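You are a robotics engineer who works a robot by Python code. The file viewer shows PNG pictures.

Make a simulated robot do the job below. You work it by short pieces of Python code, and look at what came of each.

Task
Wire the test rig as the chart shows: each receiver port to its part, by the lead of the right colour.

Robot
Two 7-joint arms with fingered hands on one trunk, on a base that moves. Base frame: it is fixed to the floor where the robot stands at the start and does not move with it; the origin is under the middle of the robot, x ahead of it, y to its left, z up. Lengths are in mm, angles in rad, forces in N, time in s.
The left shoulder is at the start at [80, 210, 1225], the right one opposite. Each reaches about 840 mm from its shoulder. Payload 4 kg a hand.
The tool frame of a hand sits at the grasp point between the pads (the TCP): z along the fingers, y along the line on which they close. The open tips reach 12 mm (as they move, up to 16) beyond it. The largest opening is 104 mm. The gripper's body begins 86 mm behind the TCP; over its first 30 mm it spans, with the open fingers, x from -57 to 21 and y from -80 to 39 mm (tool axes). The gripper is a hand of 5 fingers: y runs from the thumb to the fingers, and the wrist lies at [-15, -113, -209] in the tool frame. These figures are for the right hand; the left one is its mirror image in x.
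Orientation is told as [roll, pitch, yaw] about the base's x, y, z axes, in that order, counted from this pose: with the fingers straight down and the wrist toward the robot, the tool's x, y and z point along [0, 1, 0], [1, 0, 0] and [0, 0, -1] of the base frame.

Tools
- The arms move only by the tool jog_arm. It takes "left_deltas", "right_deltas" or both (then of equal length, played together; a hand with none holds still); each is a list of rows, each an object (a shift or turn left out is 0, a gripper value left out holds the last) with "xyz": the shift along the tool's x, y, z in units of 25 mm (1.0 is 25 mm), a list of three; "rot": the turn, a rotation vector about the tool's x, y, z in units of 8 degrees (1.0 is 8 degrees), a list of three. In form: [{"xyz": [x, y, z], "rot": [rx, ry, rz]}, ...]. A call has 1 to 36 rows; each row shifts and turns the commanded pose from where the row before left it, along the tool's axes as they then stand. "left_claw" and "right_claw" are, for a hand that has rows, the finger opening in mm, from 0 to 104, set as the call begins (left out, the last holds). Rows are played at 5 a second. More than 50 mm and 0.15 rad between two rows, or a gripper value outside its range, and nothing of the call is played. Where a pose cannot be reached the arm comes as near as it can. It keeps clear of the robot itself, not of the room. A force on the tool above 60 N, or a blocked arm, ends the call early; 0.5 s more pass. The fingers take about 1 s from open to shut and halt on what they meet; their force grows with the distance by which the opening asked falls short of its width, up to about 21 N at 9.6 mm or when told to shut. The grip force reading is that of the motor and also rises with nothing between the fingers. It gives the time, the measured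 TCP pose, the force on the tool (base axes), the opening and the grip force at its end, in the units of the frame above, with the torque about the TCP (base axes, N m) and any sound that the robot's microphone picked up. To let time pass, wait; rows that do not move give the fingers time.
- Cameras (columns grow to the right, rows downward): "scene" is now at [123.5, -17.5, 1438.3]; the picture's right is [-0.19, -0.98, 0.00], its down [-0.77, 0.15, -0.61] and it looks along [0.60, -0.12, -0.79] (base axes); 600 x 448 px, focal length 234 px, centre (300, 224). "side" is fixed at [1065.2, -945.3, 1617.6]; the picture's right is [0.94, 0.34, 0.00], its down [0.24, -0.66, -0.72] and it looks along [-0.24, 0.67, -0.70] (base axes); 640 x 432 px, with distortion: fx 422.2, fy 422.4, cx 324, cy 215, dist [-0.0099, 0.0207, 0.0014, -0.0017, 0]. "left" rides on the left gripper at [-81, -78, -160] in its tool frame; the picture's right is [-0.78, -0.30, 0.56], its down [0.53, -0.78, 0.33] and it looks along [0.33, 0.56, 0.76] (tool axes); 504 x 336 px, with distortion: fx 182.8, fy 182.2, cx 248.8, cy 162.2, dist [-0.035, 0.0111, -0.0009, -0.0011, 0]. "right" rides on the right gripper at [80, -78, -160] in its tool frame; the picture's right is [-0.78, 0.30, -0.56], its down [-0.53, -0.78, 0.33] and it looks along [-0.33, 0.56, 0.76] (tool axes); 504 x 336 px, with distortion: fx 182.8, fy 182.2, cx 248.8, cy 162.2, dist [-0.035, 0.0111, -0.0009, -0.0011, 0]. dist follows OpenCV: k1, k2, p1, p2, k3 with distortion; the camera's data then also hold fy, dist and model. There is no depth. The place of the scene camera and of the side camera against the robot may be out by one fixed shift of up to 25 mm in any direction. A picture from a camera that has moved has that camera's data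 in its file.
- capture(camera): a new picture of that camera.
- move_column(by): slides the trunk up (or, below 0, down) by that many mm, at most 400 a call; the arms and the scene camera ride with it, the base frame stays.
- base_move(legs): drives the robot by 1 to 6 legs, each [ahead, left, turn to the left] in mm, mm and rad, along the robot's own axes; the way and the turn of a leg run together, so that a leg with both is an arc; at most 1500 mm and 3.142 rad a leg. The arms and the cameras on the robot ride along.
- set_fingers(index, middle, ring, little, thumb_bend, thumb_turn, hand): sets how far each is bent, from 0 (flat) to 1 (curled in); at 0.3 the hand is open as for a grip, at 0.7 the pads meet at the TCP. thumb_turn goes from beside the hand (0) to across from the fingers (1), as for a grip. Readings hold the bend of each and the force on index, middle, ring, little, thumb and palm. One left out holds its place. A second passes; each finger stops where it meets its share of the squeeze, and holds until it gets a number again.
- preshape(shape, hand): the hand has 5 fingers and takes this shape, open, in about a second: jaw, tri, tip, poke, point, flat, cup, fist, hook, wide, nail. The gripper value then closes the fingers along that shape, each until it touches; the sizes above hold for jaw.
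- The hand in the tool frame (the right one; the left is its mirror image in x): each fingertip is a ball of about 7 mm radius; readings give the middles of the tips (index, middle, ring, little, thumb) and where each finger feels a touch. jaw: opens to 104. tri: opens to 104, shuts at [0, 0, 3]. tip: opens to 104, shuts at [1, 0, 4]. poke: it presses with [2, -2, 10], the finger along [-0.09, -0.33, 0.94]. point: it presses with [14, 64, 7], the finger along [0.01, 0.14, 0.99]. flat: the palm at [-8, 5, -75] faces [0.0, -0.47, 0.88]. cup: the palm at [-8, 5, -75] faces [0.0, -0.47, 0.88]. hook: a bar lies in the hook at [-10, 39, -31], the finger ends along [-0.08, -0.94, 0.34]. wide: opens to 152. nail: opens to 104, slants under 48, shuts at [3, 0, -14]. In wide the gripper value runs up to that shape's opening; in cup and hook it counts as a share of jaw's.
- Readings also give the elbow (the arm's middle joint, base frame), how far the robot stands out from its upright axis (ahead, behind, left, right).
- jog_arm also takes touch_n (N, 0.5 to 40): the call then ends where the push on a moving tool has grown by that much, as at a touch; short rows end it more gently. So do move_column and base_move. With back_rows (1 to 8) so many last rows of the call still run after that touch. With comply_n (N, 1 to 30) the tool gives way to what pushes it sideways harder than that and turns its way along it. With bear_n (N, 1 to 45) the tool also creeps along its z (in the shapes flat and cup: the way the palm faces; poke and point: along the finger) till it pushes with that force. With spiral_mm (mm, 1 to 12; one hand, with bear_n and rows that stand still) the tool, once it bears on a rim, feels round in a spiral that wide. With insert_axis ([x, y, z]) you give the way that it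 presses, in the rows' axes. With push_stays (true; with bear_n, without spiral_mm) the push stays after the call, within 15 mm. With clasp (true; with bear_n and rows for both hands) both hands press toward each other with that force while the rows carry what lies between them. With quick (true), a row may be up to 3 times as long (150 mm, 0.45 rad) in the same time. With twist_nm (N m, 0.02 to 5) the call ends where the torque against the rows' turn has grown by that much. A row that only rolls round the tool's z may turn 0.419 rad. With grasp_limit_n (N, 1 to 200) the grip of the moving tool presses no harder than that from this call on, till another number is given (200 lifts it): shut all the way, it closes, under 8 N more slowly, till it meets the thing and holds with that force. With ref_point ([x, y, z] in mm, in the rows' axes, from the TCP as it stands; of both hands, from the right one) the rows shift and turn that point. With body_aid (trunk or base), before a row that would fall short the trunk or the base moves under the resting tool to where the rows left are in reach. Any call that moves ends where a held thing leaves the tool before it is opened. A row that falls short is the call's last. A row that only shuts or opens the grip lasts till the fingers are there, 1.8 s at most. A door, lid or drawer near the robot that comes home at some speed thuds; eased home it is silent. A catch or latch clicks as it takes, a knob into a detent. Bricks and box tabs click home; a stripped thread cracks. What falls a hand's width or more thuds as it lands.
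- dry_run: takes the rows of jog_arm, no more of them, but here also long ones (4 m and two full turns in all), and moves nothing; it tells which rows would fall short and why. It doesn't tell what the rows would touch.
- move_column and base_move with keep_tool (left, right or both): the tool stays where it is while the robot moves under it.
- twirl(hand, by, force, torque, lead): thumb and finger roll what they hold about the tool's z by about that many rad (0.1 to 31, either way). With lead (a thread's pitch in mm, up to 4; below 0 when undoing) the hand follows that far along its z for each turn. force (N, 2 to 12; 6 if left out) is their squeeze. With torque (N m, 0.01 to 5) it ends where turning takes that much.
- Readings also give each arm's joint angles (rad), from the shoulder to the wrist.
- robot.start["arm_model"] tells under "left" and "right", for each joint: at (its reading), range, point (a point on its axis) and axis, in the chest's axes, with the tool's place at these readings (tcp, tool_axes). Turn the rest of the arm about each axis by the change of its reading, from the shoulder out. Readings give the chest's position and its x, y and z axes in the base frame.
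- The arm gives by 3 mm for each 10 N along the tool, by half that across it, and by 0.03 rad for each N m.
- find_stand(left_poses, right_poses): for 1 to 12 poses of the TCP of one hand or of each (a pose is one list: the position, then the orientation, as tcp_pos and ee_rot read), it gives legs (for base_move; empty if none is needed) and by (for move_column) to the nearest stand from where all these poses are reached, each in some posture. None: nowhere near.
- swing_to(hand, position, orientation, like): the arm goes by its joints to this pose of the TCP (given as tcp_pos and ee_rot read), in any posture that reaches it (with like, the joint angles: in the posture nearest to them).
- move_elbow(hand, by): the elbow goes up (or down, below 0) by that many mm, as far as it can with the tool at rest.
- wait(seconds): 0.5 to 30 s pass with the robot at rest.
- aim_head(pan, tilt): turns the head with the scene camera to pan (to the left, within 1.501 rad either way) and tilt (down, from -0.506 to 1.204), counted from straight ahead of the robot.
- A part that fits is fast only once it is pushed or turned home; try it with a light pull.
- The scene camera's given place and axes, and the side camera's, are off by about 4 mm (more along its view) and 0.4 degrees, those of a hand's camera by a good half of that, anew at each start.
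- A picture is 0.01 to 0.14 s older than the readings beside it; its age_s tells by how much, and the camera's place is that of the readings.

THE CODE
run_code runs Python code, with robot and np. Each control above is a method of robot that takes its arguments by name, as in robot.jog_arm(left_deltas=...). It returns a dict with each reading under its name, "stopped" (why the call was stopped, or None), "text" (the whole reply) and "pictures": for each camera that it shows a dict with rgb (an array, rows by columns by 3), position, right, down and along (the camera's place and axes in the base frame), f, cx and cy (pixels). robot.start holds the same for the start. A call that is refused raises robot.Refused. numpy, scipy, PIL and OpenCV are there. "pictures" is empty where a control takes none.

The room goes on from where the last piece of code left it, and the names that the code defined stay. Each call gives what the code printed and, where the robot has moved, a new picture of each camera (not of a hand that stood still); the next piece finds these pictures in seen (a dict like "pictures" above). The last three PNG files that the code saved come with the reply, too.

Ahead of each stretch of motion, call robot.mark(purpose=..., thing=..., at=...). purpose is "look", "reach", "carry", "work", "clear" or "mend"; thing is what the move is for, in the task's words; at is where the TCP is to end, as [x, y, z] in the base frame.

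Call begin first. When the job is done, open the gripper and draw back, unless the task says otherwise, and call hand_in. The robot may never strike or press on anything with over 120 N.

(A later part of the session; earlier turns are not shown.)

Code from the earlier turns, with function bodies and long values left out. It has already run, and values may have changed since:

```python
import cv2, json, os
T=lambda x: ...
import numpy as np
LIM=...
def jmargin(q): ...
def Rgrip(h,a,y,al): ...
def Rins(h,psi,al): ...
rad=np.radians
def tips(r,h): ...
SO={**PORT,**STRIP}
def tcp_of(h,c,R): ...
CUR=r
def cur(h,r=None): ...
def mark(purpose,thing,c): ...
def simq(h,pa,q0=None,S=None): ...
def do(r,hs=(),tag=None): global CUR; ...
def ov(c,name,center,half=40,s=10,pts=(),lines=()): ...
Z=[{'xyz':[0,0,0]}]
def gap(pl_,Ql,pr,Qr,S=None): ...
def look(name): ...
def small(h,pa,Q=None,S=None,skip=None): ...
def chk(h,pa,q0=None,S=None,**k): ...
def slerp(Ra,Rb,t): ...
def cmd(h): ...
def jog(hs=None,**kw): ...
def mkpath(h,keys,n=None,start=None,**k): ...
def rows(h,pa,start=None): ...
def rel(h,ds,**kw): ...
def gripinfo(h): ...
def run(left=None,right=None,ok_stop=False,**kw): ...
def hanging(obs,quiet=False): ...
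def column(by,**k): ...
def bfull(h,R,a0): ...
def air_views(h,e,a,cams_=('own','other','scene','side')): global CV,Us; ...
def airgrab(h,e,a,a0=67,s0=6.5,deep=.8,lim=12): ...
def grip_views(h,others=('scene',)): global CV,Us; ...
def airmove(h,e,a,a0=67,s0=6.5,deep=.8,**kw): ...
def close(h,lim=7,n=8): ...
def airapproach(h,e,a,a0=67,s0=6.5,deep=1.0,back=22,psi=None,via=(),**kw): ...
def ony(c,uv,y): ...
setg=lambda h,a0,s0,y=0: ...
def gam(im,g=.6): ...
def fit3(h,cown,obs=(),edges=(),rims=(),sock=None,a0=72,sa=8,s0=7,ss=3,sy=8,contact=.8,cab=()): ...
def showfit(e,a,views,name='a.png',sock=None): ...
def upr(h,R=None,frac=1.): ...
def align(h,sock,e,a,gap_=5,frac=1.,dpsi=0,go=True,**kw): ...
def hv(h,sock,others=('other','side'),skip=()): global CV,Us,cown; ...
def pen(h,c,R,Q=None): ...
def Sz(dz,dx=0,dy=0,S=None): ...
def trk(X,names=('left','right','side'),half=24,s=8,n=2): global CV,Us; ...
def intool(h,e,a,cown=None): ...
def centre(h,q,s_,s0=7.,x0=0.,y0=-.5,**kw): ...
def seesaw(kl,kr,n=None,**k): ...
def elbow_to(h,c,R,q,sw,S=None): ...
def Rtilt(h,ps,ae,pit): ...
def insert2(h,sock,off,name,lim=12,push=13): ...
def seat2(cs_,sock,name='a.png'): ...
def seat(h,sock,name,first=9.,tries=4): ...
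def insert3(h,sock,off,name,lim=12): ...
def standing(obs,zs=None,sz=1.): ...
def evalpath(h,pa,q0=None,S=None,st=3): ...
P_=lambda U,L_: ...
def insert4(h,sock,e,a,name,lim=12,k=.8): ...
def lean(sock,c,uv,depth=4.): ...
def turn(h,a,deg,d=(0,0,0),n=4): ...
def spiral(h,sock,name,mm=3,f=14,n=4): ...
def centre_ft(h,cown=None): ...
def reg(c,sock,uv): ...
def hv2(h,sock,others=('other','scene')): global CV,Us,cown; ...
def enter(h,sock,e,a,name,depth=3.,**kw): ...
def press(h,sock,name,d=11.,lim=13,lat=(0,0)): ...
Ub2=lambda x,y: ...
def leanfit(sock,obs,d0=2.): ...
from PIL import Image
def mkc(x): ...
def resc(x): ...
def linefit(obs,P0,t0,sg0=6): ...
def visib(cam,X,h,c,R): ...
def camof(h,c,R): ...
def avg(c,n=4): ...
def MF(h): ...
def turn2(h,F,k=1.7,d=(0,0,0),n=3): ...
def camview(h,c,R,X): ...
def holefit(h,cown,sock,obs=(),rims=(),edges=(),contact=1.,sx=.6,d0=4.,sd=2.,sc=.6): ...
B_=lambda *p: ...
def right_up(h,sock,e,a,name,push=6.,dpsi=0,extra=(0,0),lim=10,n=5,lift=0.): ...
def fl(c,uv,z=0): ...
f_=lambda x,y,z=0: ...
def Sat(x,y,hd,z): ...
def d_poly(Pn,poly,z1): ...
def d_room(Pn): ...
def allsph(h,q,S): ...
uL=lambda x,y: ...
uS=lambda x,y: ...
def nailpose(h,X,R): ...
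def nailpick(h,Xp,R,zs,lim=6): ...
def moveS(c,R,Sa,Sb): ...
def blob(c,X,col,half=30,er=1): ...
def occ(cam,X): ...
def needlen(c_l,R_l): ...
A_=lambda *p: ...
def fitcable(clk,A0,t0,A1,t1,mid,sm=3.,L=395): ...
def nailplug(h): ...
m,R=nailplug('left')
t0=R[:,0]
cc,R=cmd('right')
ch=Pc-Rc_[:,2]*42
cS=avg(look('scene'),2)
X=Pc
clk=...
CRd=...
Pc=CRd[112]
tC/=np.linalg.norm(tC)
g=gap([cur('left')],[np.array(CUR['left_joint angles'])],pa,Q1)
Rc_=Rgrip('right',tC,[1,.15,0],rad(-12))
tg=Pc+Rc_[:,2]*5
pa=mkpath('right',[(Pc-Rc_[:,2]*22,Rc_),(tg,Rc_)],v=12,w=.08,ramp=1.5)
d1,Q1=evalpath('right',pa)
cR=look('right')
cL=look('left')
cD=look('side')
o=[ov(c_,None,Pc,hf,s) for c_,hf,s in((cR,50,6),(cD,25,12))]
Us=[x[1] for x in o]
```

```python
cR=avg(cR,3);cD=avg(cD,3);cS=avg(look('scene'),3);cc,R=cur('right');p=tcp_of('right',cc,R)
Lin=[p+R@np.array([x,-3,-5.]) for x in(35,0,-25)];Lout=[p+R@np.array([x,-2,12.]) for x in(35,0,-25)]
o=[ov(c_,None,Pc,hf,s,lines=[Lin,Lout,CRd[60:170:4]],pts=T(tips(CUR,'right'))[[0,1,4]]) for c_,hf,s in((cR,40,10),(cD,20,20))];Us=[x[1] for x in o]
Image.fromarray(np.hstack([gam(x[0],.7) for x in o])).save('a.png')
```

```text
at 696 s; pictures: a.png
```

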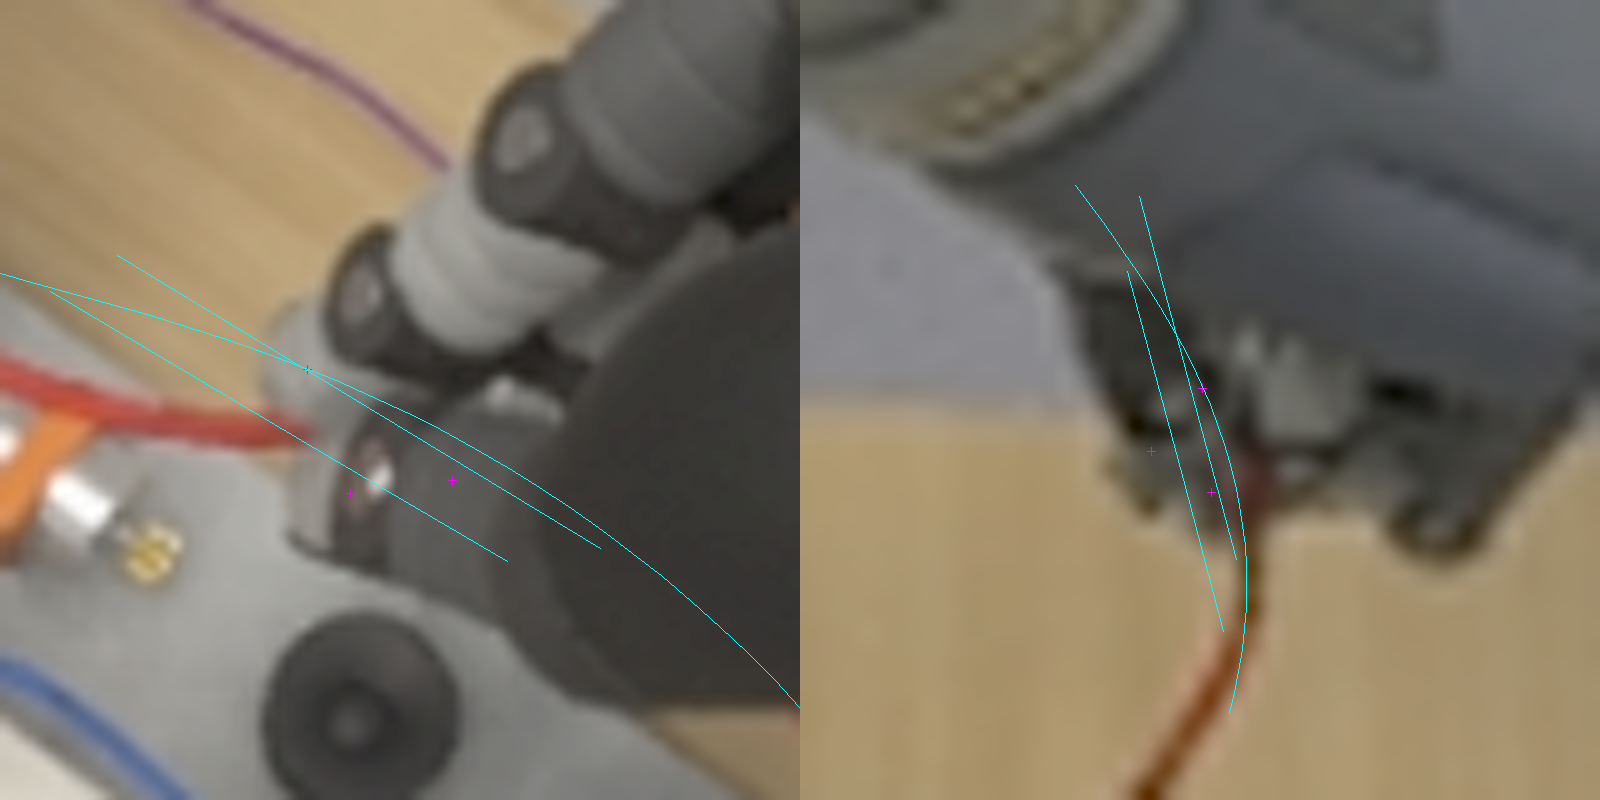

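```python
mark('mend','red lead: its cable',cur('right')[0]+R[:,2]*8)
r=rel('right',[[0,0,0]]*2+[R[:,2]*8/3]*3+[[0,0,0]],right_claw=30)
cR=avg(look('right'),2);cD=avg(look('side'),2);cc,R=cur('right');p=tcp_of('right',cc,R)
o=[ov(c_,None,Pc,hf,s,lines=[CRd[60:170:4]],pts=T(tips(CUR,'right'))[[0,1,4]]) for c_,hf,s in((cR,40,10),(cD,20,20))];Us=[x[1] for x in o]
Image.fromarray(np.hstack([gam(x[0],.7) for x in o])).save('a.png')
```

```text
right c [ 816.6 -194.7 1002.3] sw 76 jm 0.67 armcl 64 F [-0.   0.2 -0.7] w 28.4 ff [0.0, 0.1]
at 698 s; pictures: scene, right, side, a.png
```

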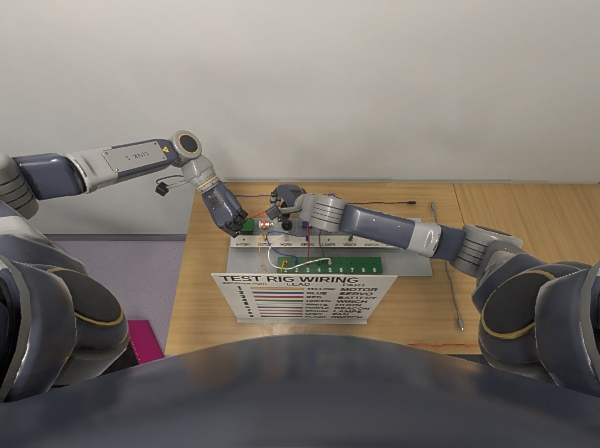

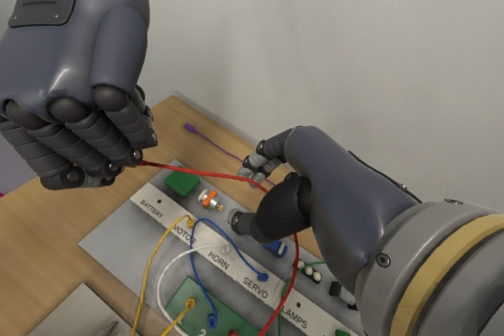

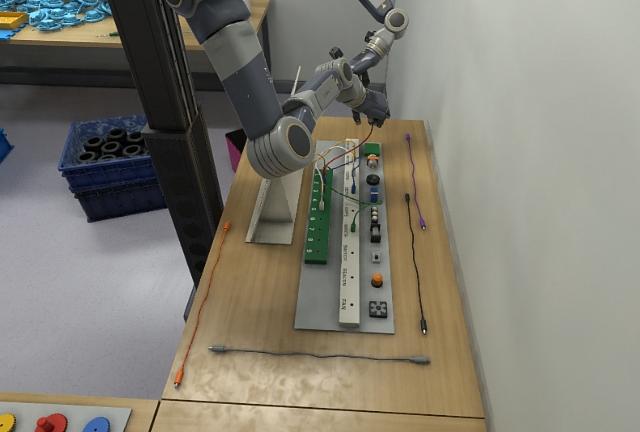

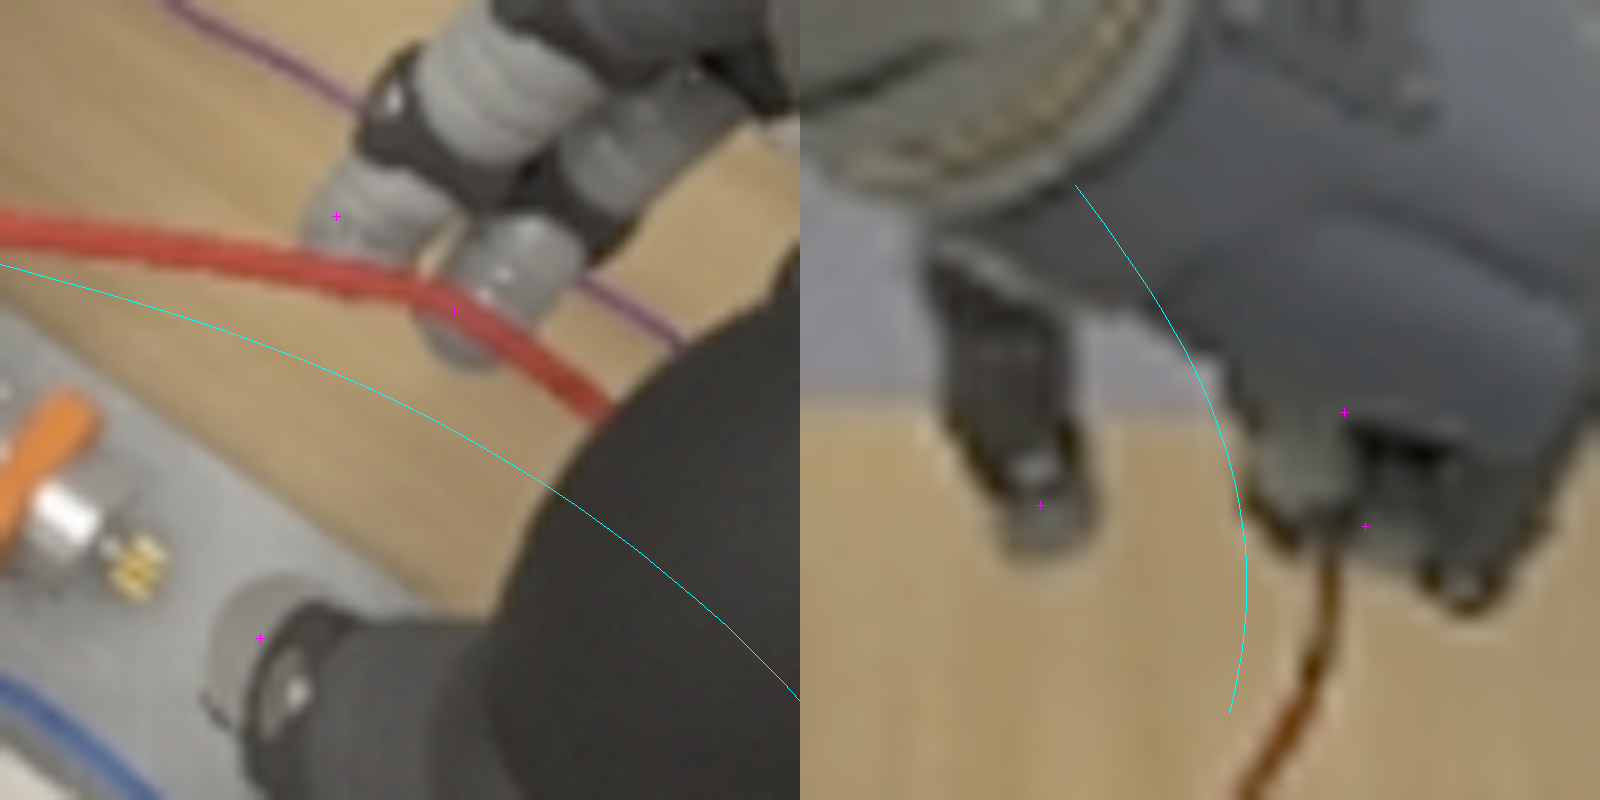

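```python
obs=[(cR,Us[0](*p_),.6) for p_ in[(440,300),(520,350),(600,408)]]+[(cD,Us[1](*p_),.5) for p_ in[(528,555),(528,610),(515,670)]]
P1,t1=linefit(obs,p+R@np.array([-15,10,-5.]),R@np.array([-1.,0,0]),sg0=12)
pt,tt=R.T@(P1-p),R.T@t1
for x in(9,0,-9): print(x,(pt+tt*(x-pt[0])/tt[0]).round(1))
```

```text
line [ 830.8 -213.2 1013.3] [ 0.06 -0.98 -0.19] sd [2.6 4.1] [-0.8  0.4  0.5  0.9  0.3 -1.5  0.1  0.8  1.   1. ]
9 [ 9.  13.9 -9.9]
0 [  0.   12.2 -11.8]
-9 [ -9.   10.4 -13.7]
at 698 s; pictures: none, as the robot has not moved
```

```python
r=jog(right_deltas=Z*6,right_claw=0,grasp_limit_n=7);gripinfo('right');gripinfo('left')
cR=avg(look('right'),2);cD=avg(look('side'),2)
o=[ov(c_,None,Pc,hf,s,pts=T(tips(CUR,'right'))[[0,1,4]]) for c_,hf,s in((cR,40,10),(cD,20,20))];Us=[x[1] for x in o]
Image.fromarray(np.hstack([gam(x[0],.7) for x in o])).save('a.png')
```

```text
right c [ 816.8 -194.2 1002.8] sw 76 jm 0.67 armcl 64 F [ 0.2  0.5 -0.2] w 0.1 ff [0.0, 0.0]
  tips [[7.9, 2.0, 4.2], [-9.1, 1.5, 3.6], [0.6, -3.4, 3.2]] touch None [0.0, 0.1, 0.1, 0.1, 0.0, 0.0]
  tips [[-3.2, 8.5, -14.3], [9.1, -1.6, -58.4], [-2.6, -12.7, -14.9]] touch [[-4.0, 3.3, -12.2], None, None, None, [-2.6, -8.3, -12.9]] [5.7, 0.1, 0.1, 0.0, 5.6, 0.0]
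at 701 s; pictures: scene, right, side, a.png
```

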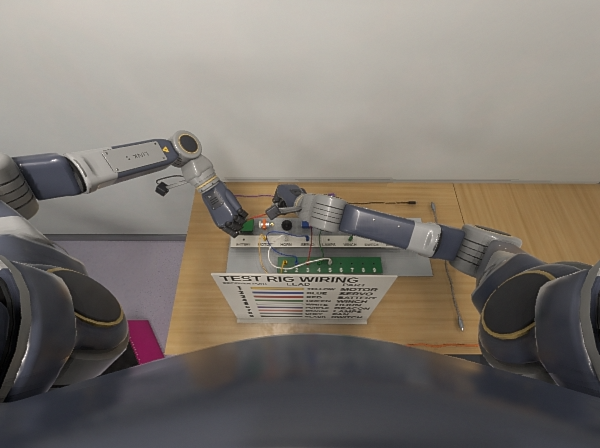

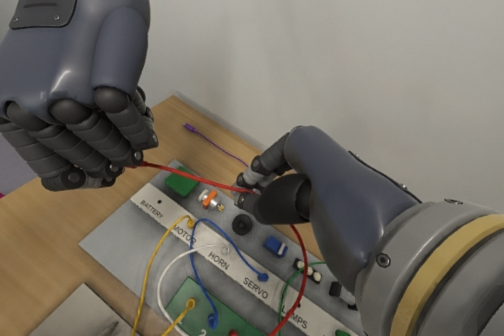

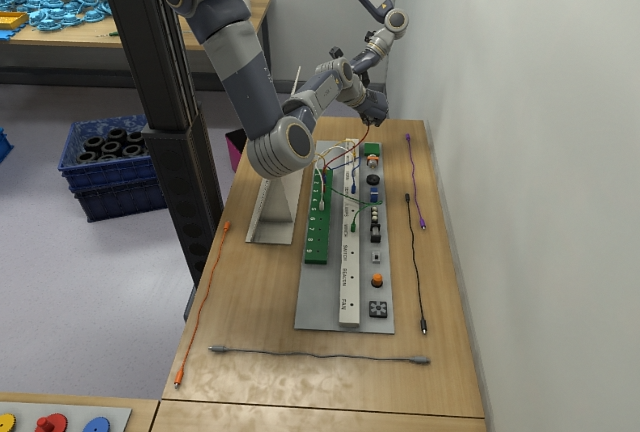

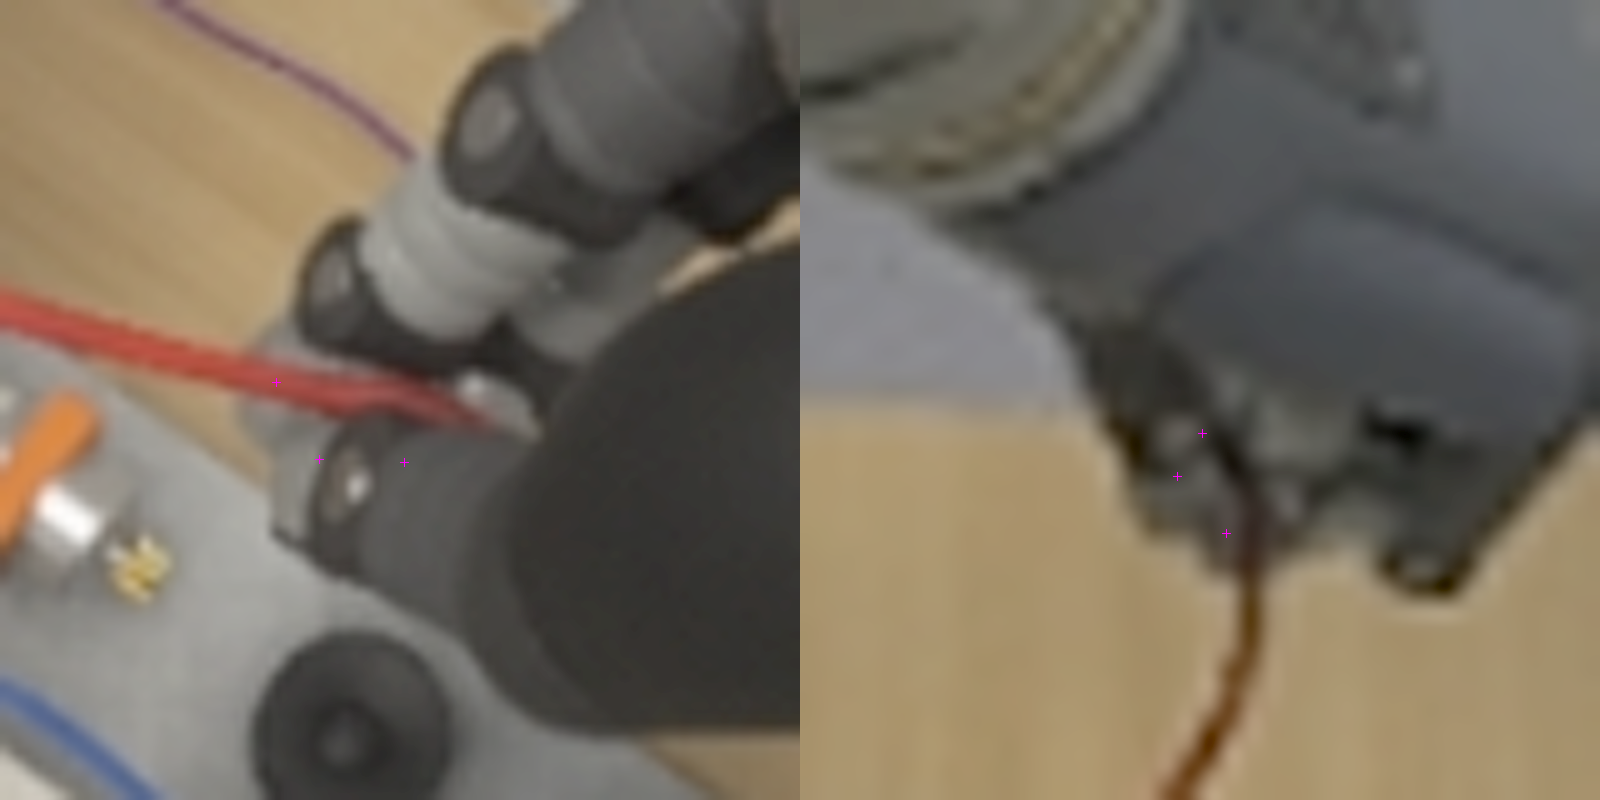

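```python
import inspect
for h in('left','right'): print(h,cur(h)[0].round(1),cur(h)[1].round(2),CUR[h+'_finger forces'],CUR[h+'_joint angles'] if h+'_joint angles' in CUR else '')
print([k for k in CUR])
```

```text
left [ 771.1  -95.7 1005.1] [[ 0.41 -0.91 -0.04]
 [-0.86 -0.37 -0.35]
 [ 0.31  0.18 -0.93]] [5.7, 0.1, 0.1, 0.0, 5.6, 0.0] [0.833, 1.265, -2.086, 1.312, -0.913, 1.384, 0.579]
right [ 816.8 -194.2 1002.8] [[-0.24  0.97 -0.08]
 [ 0.89  0.25  0.38]
 [ 0.39  0.02 -0.92]] [0.0, 0.1, 0.1, 0.1, 0.0, 0.0] [0.675, 0.665, -1.895, 1.737, 0.154, -0.876, 1.323]
['stopped', 'text', 'clock', 'left_tcp_pos', 'left_ee_rot', 'left_ft_force', 'left_mean force', 'left_torque', 'left_grip_width', 'left_finger_force', 'left_shape', 'left_bend', 'left_finger forces', 'left_fingertips', 'left_touch', 'left_joint angles', 'left_elbow', 'right_tcp_pos', 'right_ee_rot', 'right_ft_force', 'right_mean force', 'right_torque', 'right_grip_width', 'right_finger_force', 'right_shape', 'right_bend', 'right_finger forces', 'right_fingertips', 'right_joint angles', 'right_elbow', "right joints allow a turn about the tool's z of", 'trunk travel left (down, up)', 'robot x, y, heading', 'stands out', 'chest position', 'chest axes', 'head pan, tilt', 'pictures']
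at 701 s; pictures: none, as the robot has not moved
```

```python
CV=[look(n) for n in('left','right','scene','side')]
Image.fromarray(np.hstack([cv2.resize(c['rgb'],None,fx=1.9,fy=1.9,interpolation=cv2.INTER_CUBIC) for c in CV[:2]])).save('a.png')
Image.fromarray(cv2.resize(CV[2]['rgb'],None,fx=2.5,fy=2.5,interpolation=cv2.INTER_CUBIC)).save('b.png')
Image.fromarray(cv2.resize(CV[3]['rgb'],None,fx=2.5,fy=2.5,interpolation=cv2.INTER_CUBIC)).save('c.png')
```

```text
at 701 s; pictures: a.png, b.png, c.png
```

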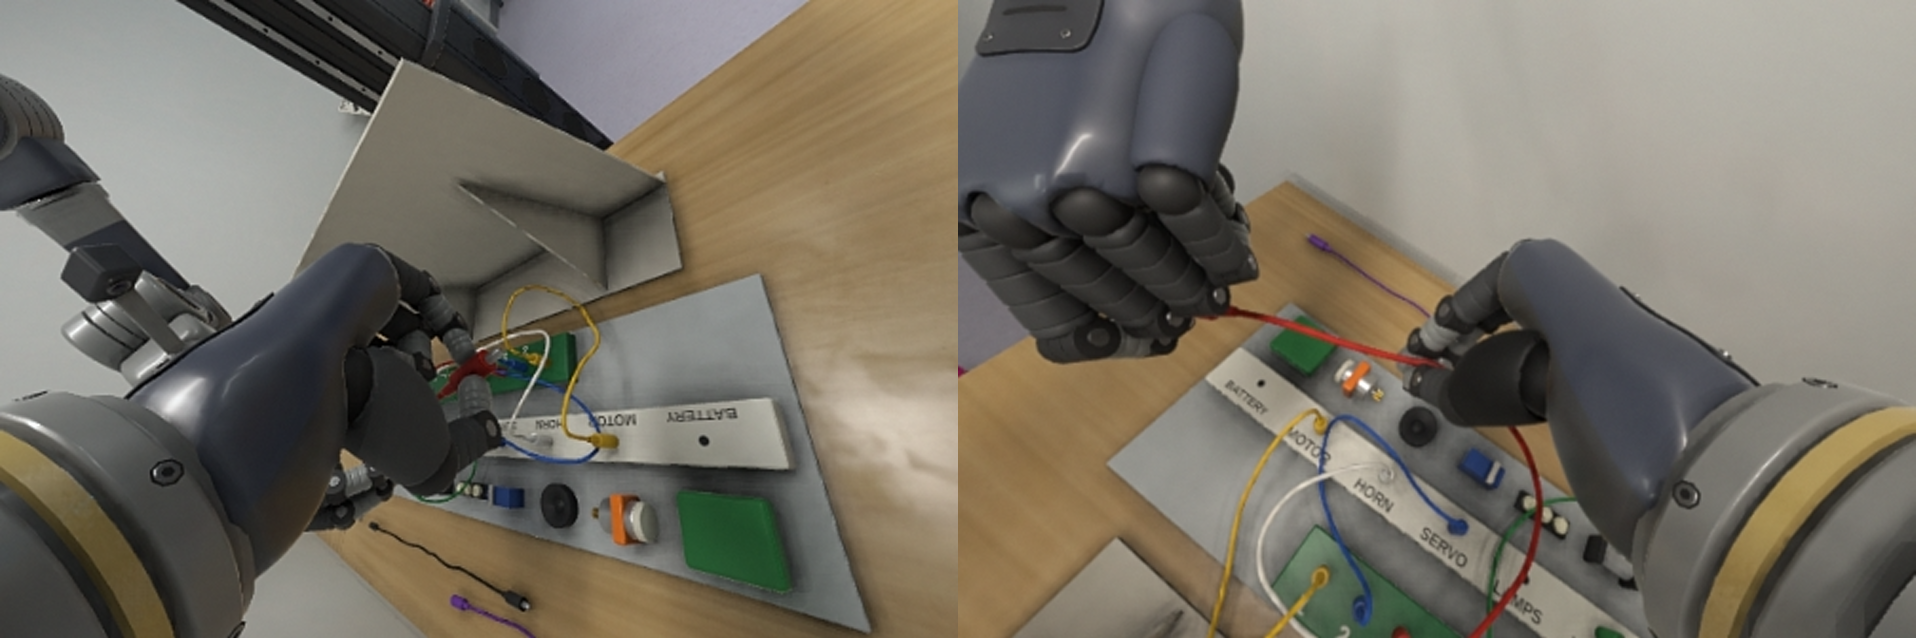

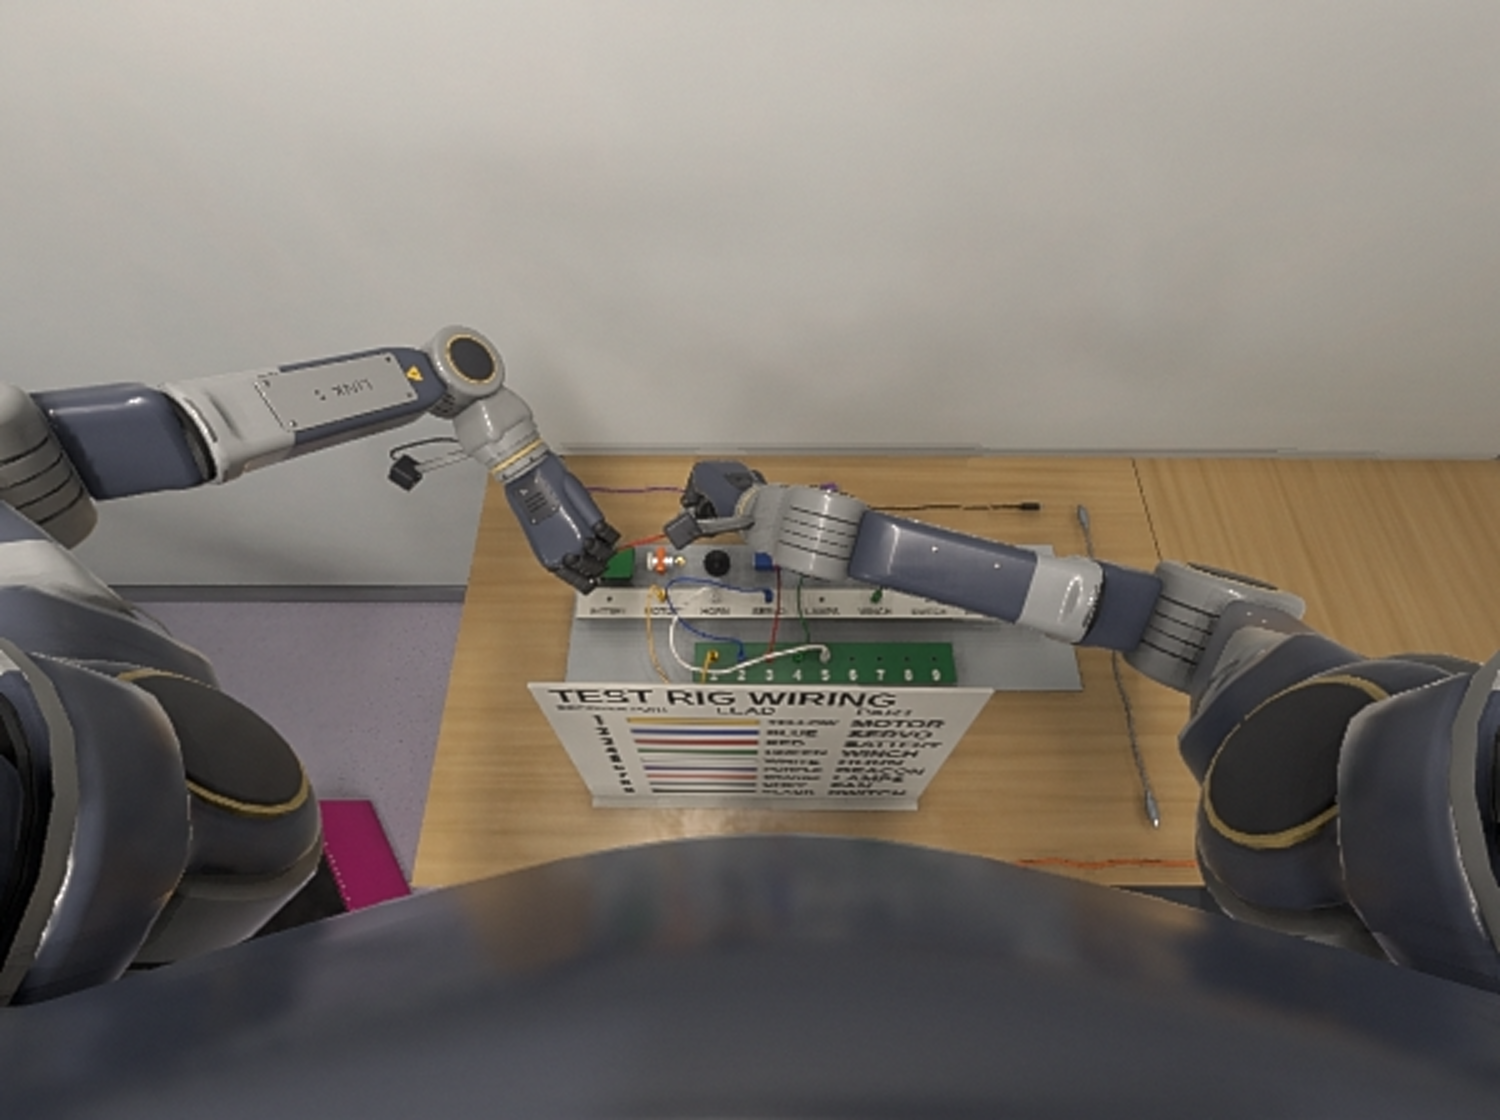

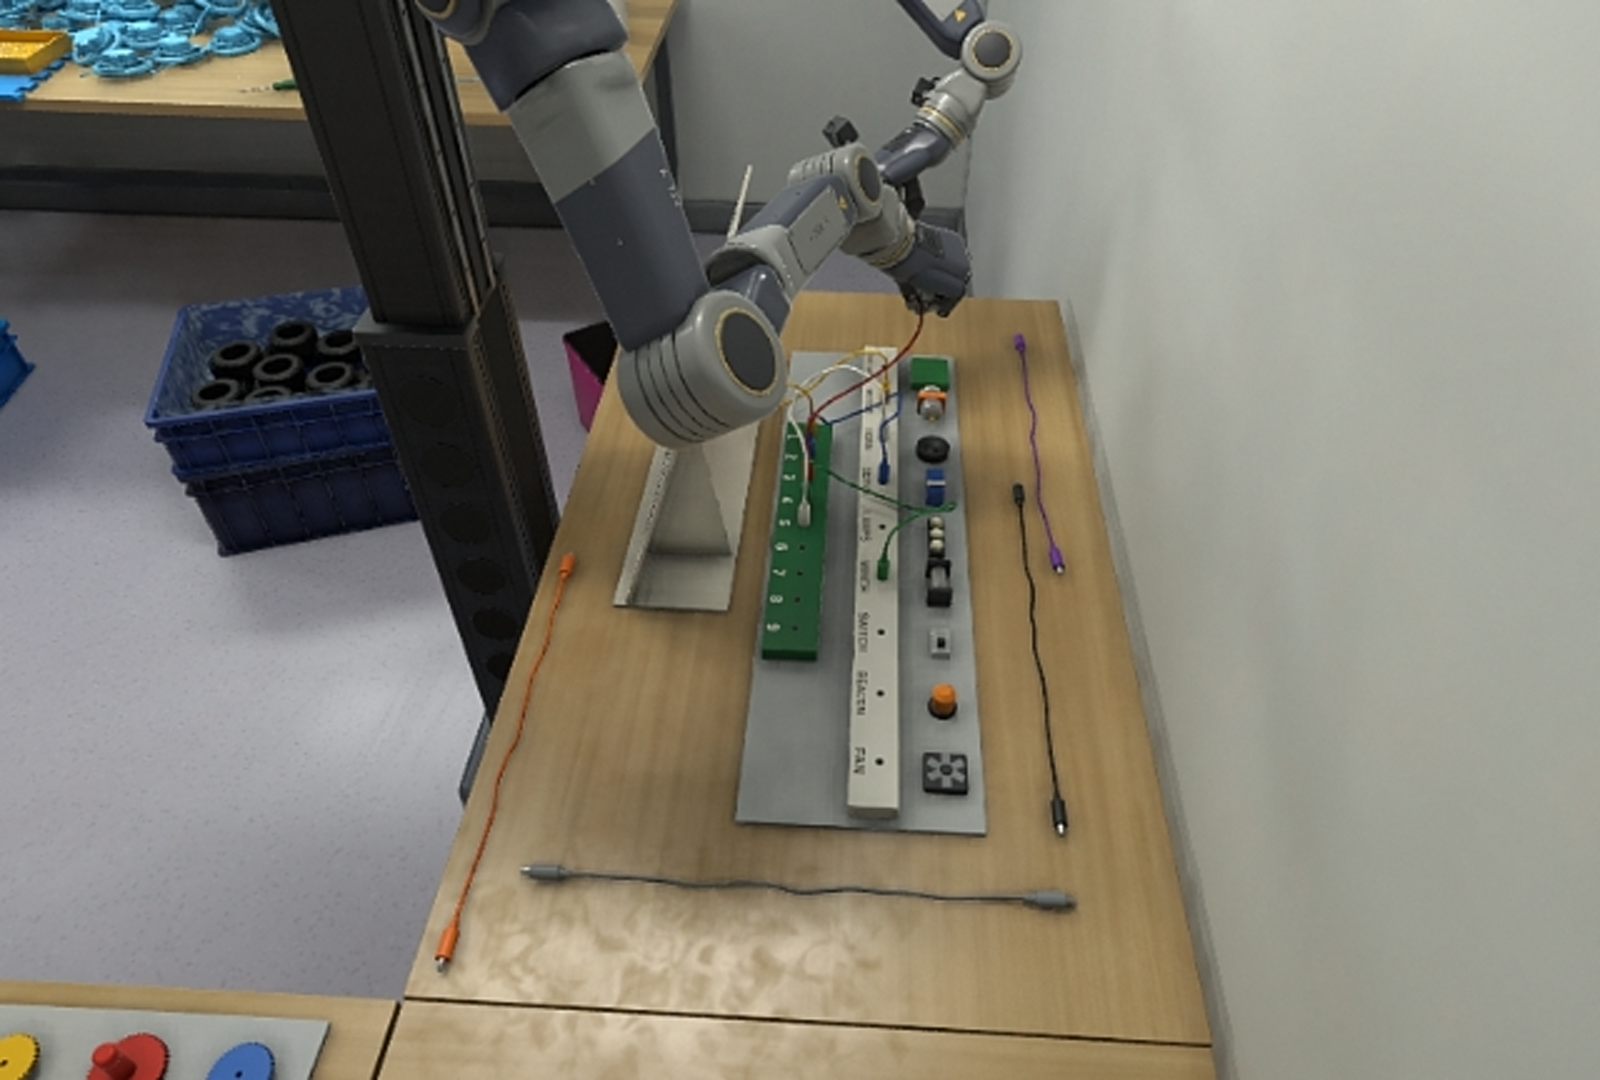

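```python
cl,Rl=cmd('left');cr,Rr=cmd('right');qr=np.array(CUR['right_joint angles'])
e0=np.array([800,-150,925.]);a0_=np.array([0.05,0.25,-.97]);a0_/=np.linalg.norm(a0_)
p1=mkpath('left',[(cl+[6,-6,-42],Rl)],v=10,ramp=1.5);d,Q1=evalpath('left',p1);print(d,gap(p1,Q1,[cur('right')],[qr]));small('left',p1,Q1)
for ps in(10,25,40,55,70):
    R2=Rgrip('left',a0_,Rins('left',rad(ps),0)[:,1],rad(75));b=bfull('left',R2,75);tg=e0+a0_*7
    Rm=slerp(Rl,R2,.25)
    p2=mkpath('left',[(cl+[0,40,-20],Rm),(tg-b*55+[0,0,15],R2)],start=p1[-1],v=20,w=.12,ramp=1.5);p3=mkpath('left',[(tg,R2)],start=p2[-1],v=8)
    d,Q=evalpath('left',p2+p3,q0=Q1[-1]);print(ps,len(p2),d,gap(p2,Q[:len(p2)],[cur('right')],[qr]),gap(p3,Q[len(p2):],[cur('right')],[qr]),Q[-1].round(2));small('left',p2+p3,Q)
    R3=Rins('left',rad(ps),rad(72));p4=mkpath('left',[(SO['BATTERY']+[0,0,28],R3)],start=p3[-1]);d,Q4=evalpath('left',p4,q0=Q[-1]);print('   ins',d);small('left',p4,Q4)
```

```text
{'j2': 1.26, 'jm': 0.47, 'q6': 1.38, 'arm': 112, 'body': 178, 'hcl': 100, 'err': 0.0, 'dq': 0.03} 59
  rig 129@5 table 170 {}
10 23 {'j2': 1.36, 'jm': 0.0, 'q6': 0.07, 'arm': 7, 'body': 149, 'hcl': 34, 'err': 0.0, 'dq': 0.19} 46 10 [ 0.83  1.01 -2.45  1.76 -0.1  -0.95  1.74]
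  rig 80@32 table 123 {}
   ins {'j2': 1.03, 'jm': 0.0, 'q6': 0.13, 'arm': 6, 'body': 154, 'hcl': 43, 'err': 0.0, 'dq': 0.21}
  rig 35@5 table 56 {'yellow': '15@1'}
25 21 {'j2': 1.46, 'jm': -0.01, 'q6': 0.0, 'arm': 36, 'body': 170, 'hcl': 47, 'err': 0.0, 'dq': 0.28} 51 2 [ 0.65  1.23 -2.54  1.73 -0.02 -0.71  1.82]
  rig 79@30 table 122 {}
   ins {'j2': 1.22, 'jm': -0.01, 'q6': 0.05, 'arm': 35, 'body': 174, 'hcl': 56, 'err': 0.0, 'dq': 0.22}
  rig 34@5 table 56 {'yellow': '18@1'}
40 20 {'j2': 1.51, 'jm': -0.01, 'q6': 0.05, 'arm': 66, 'body': 176, 'hcl': 59, 'err': 0.0, 'dq': 0.47} 38 -4 [ 0.61  1.32 -2.55  1.68  0.09 -0.44  1.61]
  rig 78@29 table 120 {}
   ins {'j2': 1.31, 'jm': 0.01, 'q6': 0.09, 'arm': 65, 'body': 178, 'hcl': 59, 'err': 0.0, 'dq': 0.2}
  rig 34@5 table 56 {'yellow': '22@1'}
55 18 {'j2': 1.51, 'jm': -0.01, 'q6': 0.08, 'arm': 115, 'body': 174, 'hcl': 68, 'err': 44.3, 'dq': 0.61} 25 -8 [ 0.54  1.4  -2.57  1.44 -1.39  0.08  3.01]
  rig 77@27 table 118 {}
   ins {'j2': 1.38, 'jm': -0.01, 'q6': 0.05, 'arm': 132, 'body': 170, 'hcl': 68, 'err': 0.0, 'dq': 0.57}
  rig 33@5 table 56 {'yellow': '20@2'}
70 16 {'j2': 1.44, 'jm': -0.01, 'q6': 0.16, 'arm': 115, 'body': 168, 'hcl': 83, 'err': 0.0, 'dq': 0.18} 11 -11 [ 0.45  1.43 -2.58  1.48 -1.04  0.16  2.54]
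  rig 76@25 table 117 {}
   ins {'j2': 1.38, 'jm': 0.03, 'q6': 0.21, 'arm': 144, 'body': 170, 'hcl': 83, 'err': 0.0, 'dq': 0.25}
  rig 31@3 table 56 {'yellow': '16@2'}
at 701 s; pictures: none, as the robot has not moved
```

```python
print(np.array(LIM['left'] if isinstance(LIM,dict) else LIM).round(2).tolist())
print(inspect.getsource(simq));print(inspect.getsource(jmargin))
ps=25
R2=Rgrip('left',a0_,Rins('left',rad(ps),0)[:,1],rad(75));b=bfull('left',R2,75);tg=e0+a0_*7
Rm=slerp(Rl,R2,.25)
p2=mkpath('left',[(cl+[0,40,-20],Rm),(tg-b*55+[0,0,15],R2)],start=p1[-1],v=20,w=.12,ramp=1.5)
d,Q=evalpath('left',p2,q0=Q1[-1]);print(Q[::2].round(2))
print(robot.dry_run(left_deltas=rows('left',p1+p2))['text'] if len(p1+p2)<=36 else len(p1+p2))
```

```text
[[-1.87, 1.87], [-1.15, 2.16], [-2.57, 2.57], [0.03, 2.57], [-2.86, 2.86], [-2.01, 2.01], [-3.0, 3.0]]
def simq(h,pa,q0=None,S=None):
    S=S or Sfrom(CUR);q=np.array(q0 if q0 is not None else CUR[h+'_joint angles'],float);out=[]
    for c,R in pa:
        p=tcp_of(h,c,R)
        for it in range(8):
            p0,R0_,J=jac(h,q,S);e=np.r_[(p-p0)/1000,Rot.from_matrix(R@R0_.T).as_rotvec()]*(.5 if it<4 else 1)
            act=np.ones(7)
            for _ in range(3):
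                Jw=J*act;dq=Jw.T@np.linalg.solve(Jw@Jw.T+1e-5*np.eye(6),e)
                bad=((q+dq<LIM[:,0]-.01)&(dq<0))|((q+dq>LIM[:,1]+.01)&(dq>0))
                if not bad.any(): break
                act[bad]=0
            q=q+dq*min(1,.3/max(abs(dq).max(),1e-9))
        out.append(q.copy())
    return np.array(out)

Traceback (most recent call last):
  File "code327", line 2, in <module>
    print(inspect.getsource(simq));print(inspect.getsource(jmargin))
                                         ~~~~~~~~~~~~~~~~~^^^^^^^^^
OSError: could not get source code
at 701 s; pictures: none, as the robot has not moved
```

```python
ps=25
R2=Rgrip('left',a0_,Rins('left',rad(ps),0)[:,1],rad(75));b=bfull('left',R2,75);tg=e0+a0_*7
Rm=slerp(Rl,R2,.25)
p2=mkpath('left',[(cl+[0,40,-20],Rm),(tg-b*55+[0,0,15],R2)],start=p1[-1],v=20,w=.12,ramp=1.5)
d,Q=evalpath('left',p2,q0=Q1[-1]);print(Q[::2].round(2))
print(robot.dry_run(left_deltas=rows('left',p1+p2))['text'] if len(p1+p2)<=36 else len(p1+p2))
print(T(np.array(CUR['left_elbow'])),T(np.array(CUR['right_elbow'])))
for dz in(-40,-80):
    S=Sz(dz)
    for ps in(0,25,50):
        R2=Rgrip('left',a0_,Rins('left',rad(ps),0)[:,1],rad(75));b=bfull('left',R2,75)
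        p2=mkpath('left',[(cl+[0,40,-20],slerp(Rl,R2,.25)),(tg-b*55+[0,0,15],R2),(tg,R2)],start=p1[-1],v=20,w=.12,ramp=1.5)
        q0=simq('left',[cmd('left')]*3,S=S)[-1]
        d,Q=evalpath('left',p1+p2,q0=q0,S=S);print(dz,ps,d,Q[-1].round(2))
```

```text
[[ 0.78  1.18 -2.1   1.17 -0.92  1.37  0.53]
 [ 0.95  1.21 -2.12  1.26 -0.88  1.29  0.67]
 [ 1.08  1.23 -2.15  1.34 -0.85  1.2   0.8 ]
 [ 1.16  1.24 -2.17  1.41 -0.83  1.07  0.94]
 [ 1.24  1.25 -2.21  1.49 -0.82  0.91  1.1 ]
 [ 1.29  1.27 -2.26  1.57 -0.83  0.72  1.28]
 [ 1.29  1.31 -2.33  1.66 -0.83  0.48  1.49]
 [ 1.19  1.38 -2.44  1.73 -0.8   0.18  1.73]
 [ 0.99  1.46 -2.57  1.78 -0.61 -0.16  1.91]
 [ 0.86  1.42 -2.57  1.79 -0.18 -0.41  1.76]
 [ 0.75  1.39 -2.56  1.77 -0.01 -0.56  1.82]]
every row is in reach
left fingertips at the last pose, as now bent (base frame): [[826.0, 136.0, 964.0], [819.0, 150.0, 1008.0], [819.0, 167.0, 1016.0], [819.0, 179.0, 1021.0], [804.0, 140.0, 966.0]]
[ 686.34  170.63 1346.  ] [ 646.61 -609.6  1194.3 ]
-40 0 {'j2': 1.43, 'jm': 0.01, 'q6': 0.09, 'arm': -7, 'body': 120, 'hcl': 24, 'err': 0.0, 'dq': 0.2} [ 0.86  0.99 -2.39  1.89 -0.09 -1.18  1.79]
-40 25 {'j2': 1.62, 'jm': -0.01, 'q6': 0.08, 'arm': 37, 'body': 155, 'hcl': 52, 'err': 0.0, 'dq': 0.22} [ 0.59  1.39 -2.55  1.86  0.04 -0.74  1.91]
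-40 50 {'j2': 1.68, 'jm': -0.01, 'q6': 0.04, 'arm': 112, 'body': 177, 'hcl': 64, 'err': 68.5, 'dq': 0.56} [ 0.58  1.56 -2.57  1.54 -1.11  0.07  2.83]
-80 0 {'j2': 1.59, 'jm': 0.03, 'q6': 0.09, 'arm': -6, 'body': 100, 'hcl': 24, 'err': 0.0, 'dq': 0.2} [ 0.74  1.17 -2.37  2.01  0.05 -1.25  1.91]
-80 25 {'j2': 1.78, 'jm': -0.01, 'q6': 0.06, 'arm': 39, 'body': 142, 'hcl': 52, 'err': 0.0, 'dq': 0.24} [ 0.53  1.56 -2.56  1.98  0.1  -0.74  2.01]
-80 50 {'j2': 1.82, 'jm': 0.01, 'q6': 0.06, 'arm': 111, 'body': 172, 'hcl': 64, 'err': 64.0, 'dq': 0.58} [ 0.58  1.74 -2.56  1.69 -1.17  0.08  2.98]
at 701 s; pictures: scene, side
```

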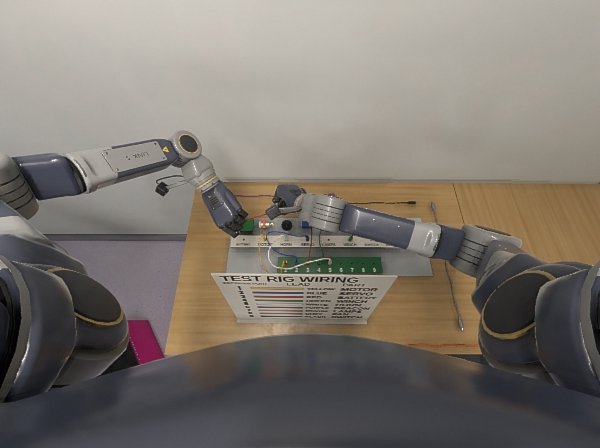

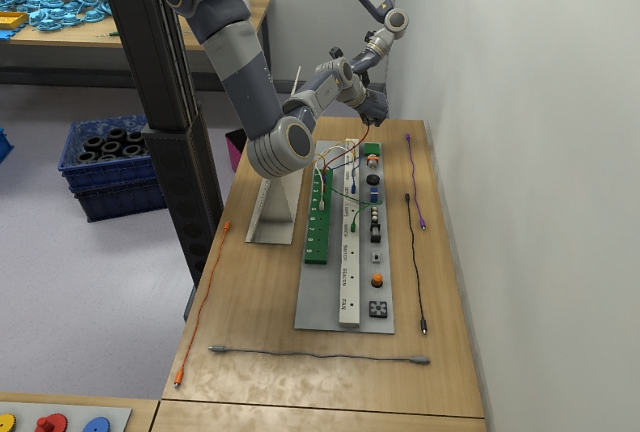

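```python
ps=20
R2=Rgrip('left',a0_,Rins('left',rad(ps),0)[:,1],rad(75));b=bfull('left',R2,75)
mark('carry','red lead',p1[-1][0]);r=run(left=p1)
so_=tg-b*60+[0,0,15]
mark('reach','red lead, free plug',so_)
r=jog(left_deltas=Z*2,left_claw=30,hs=())
cl2=cmd('left')[0]
p2=mkpath('left',[(cl2+[-2,14,18],Rl),(cl2+[0,48,26],slerp(Rl,R2,.25)),(so_,R2)],v=20,w=.12,ramp=1.5)
Q=chk('left',p2);print(gap(p2,Q,[cur('right')],[np.array(CUR['right_joint angles'])]))
r=run(left=p2)
do(robot.preshape(shape='tri',hand='left'),[]);print(CUR['left_joint angles'],CUR['left_grip_width'])
trk(e0,half=50,s=6,n=2)
```

```text
left c [ 776.6 -102.3  962.6] sw 97 jm 0.46 armcl 115 F [-0.7 -0.8  0.8] w 5.9 ff [5.7, 5.5]
  err {'left': [-0.2, -0.8, -0.5]}
left n 24 armcl 63 handcl 44 jm -0.01 err 0.0 sw [95, 88, 85, 90, 113, 119] qend [ 0.81  1.36 -2.55  1.8  -0.03 -0.64  1.83]
  rig 117@23 table 152 {}
51
left c [818.6 -93.6 949.6] sw 110 jm 0.09 armcl 57 F [ 0.9 -0.7 -0.5] w 28.8 ff [0.0, 0.0]
  err {'left': [-1.6, 0.1, 1.3]}
[0.909, 1.288, -2.482, 1.815, 0.03, -0.653, 1.634] 95.8
at 711 s; pictures: scene, left, side, a.png
```

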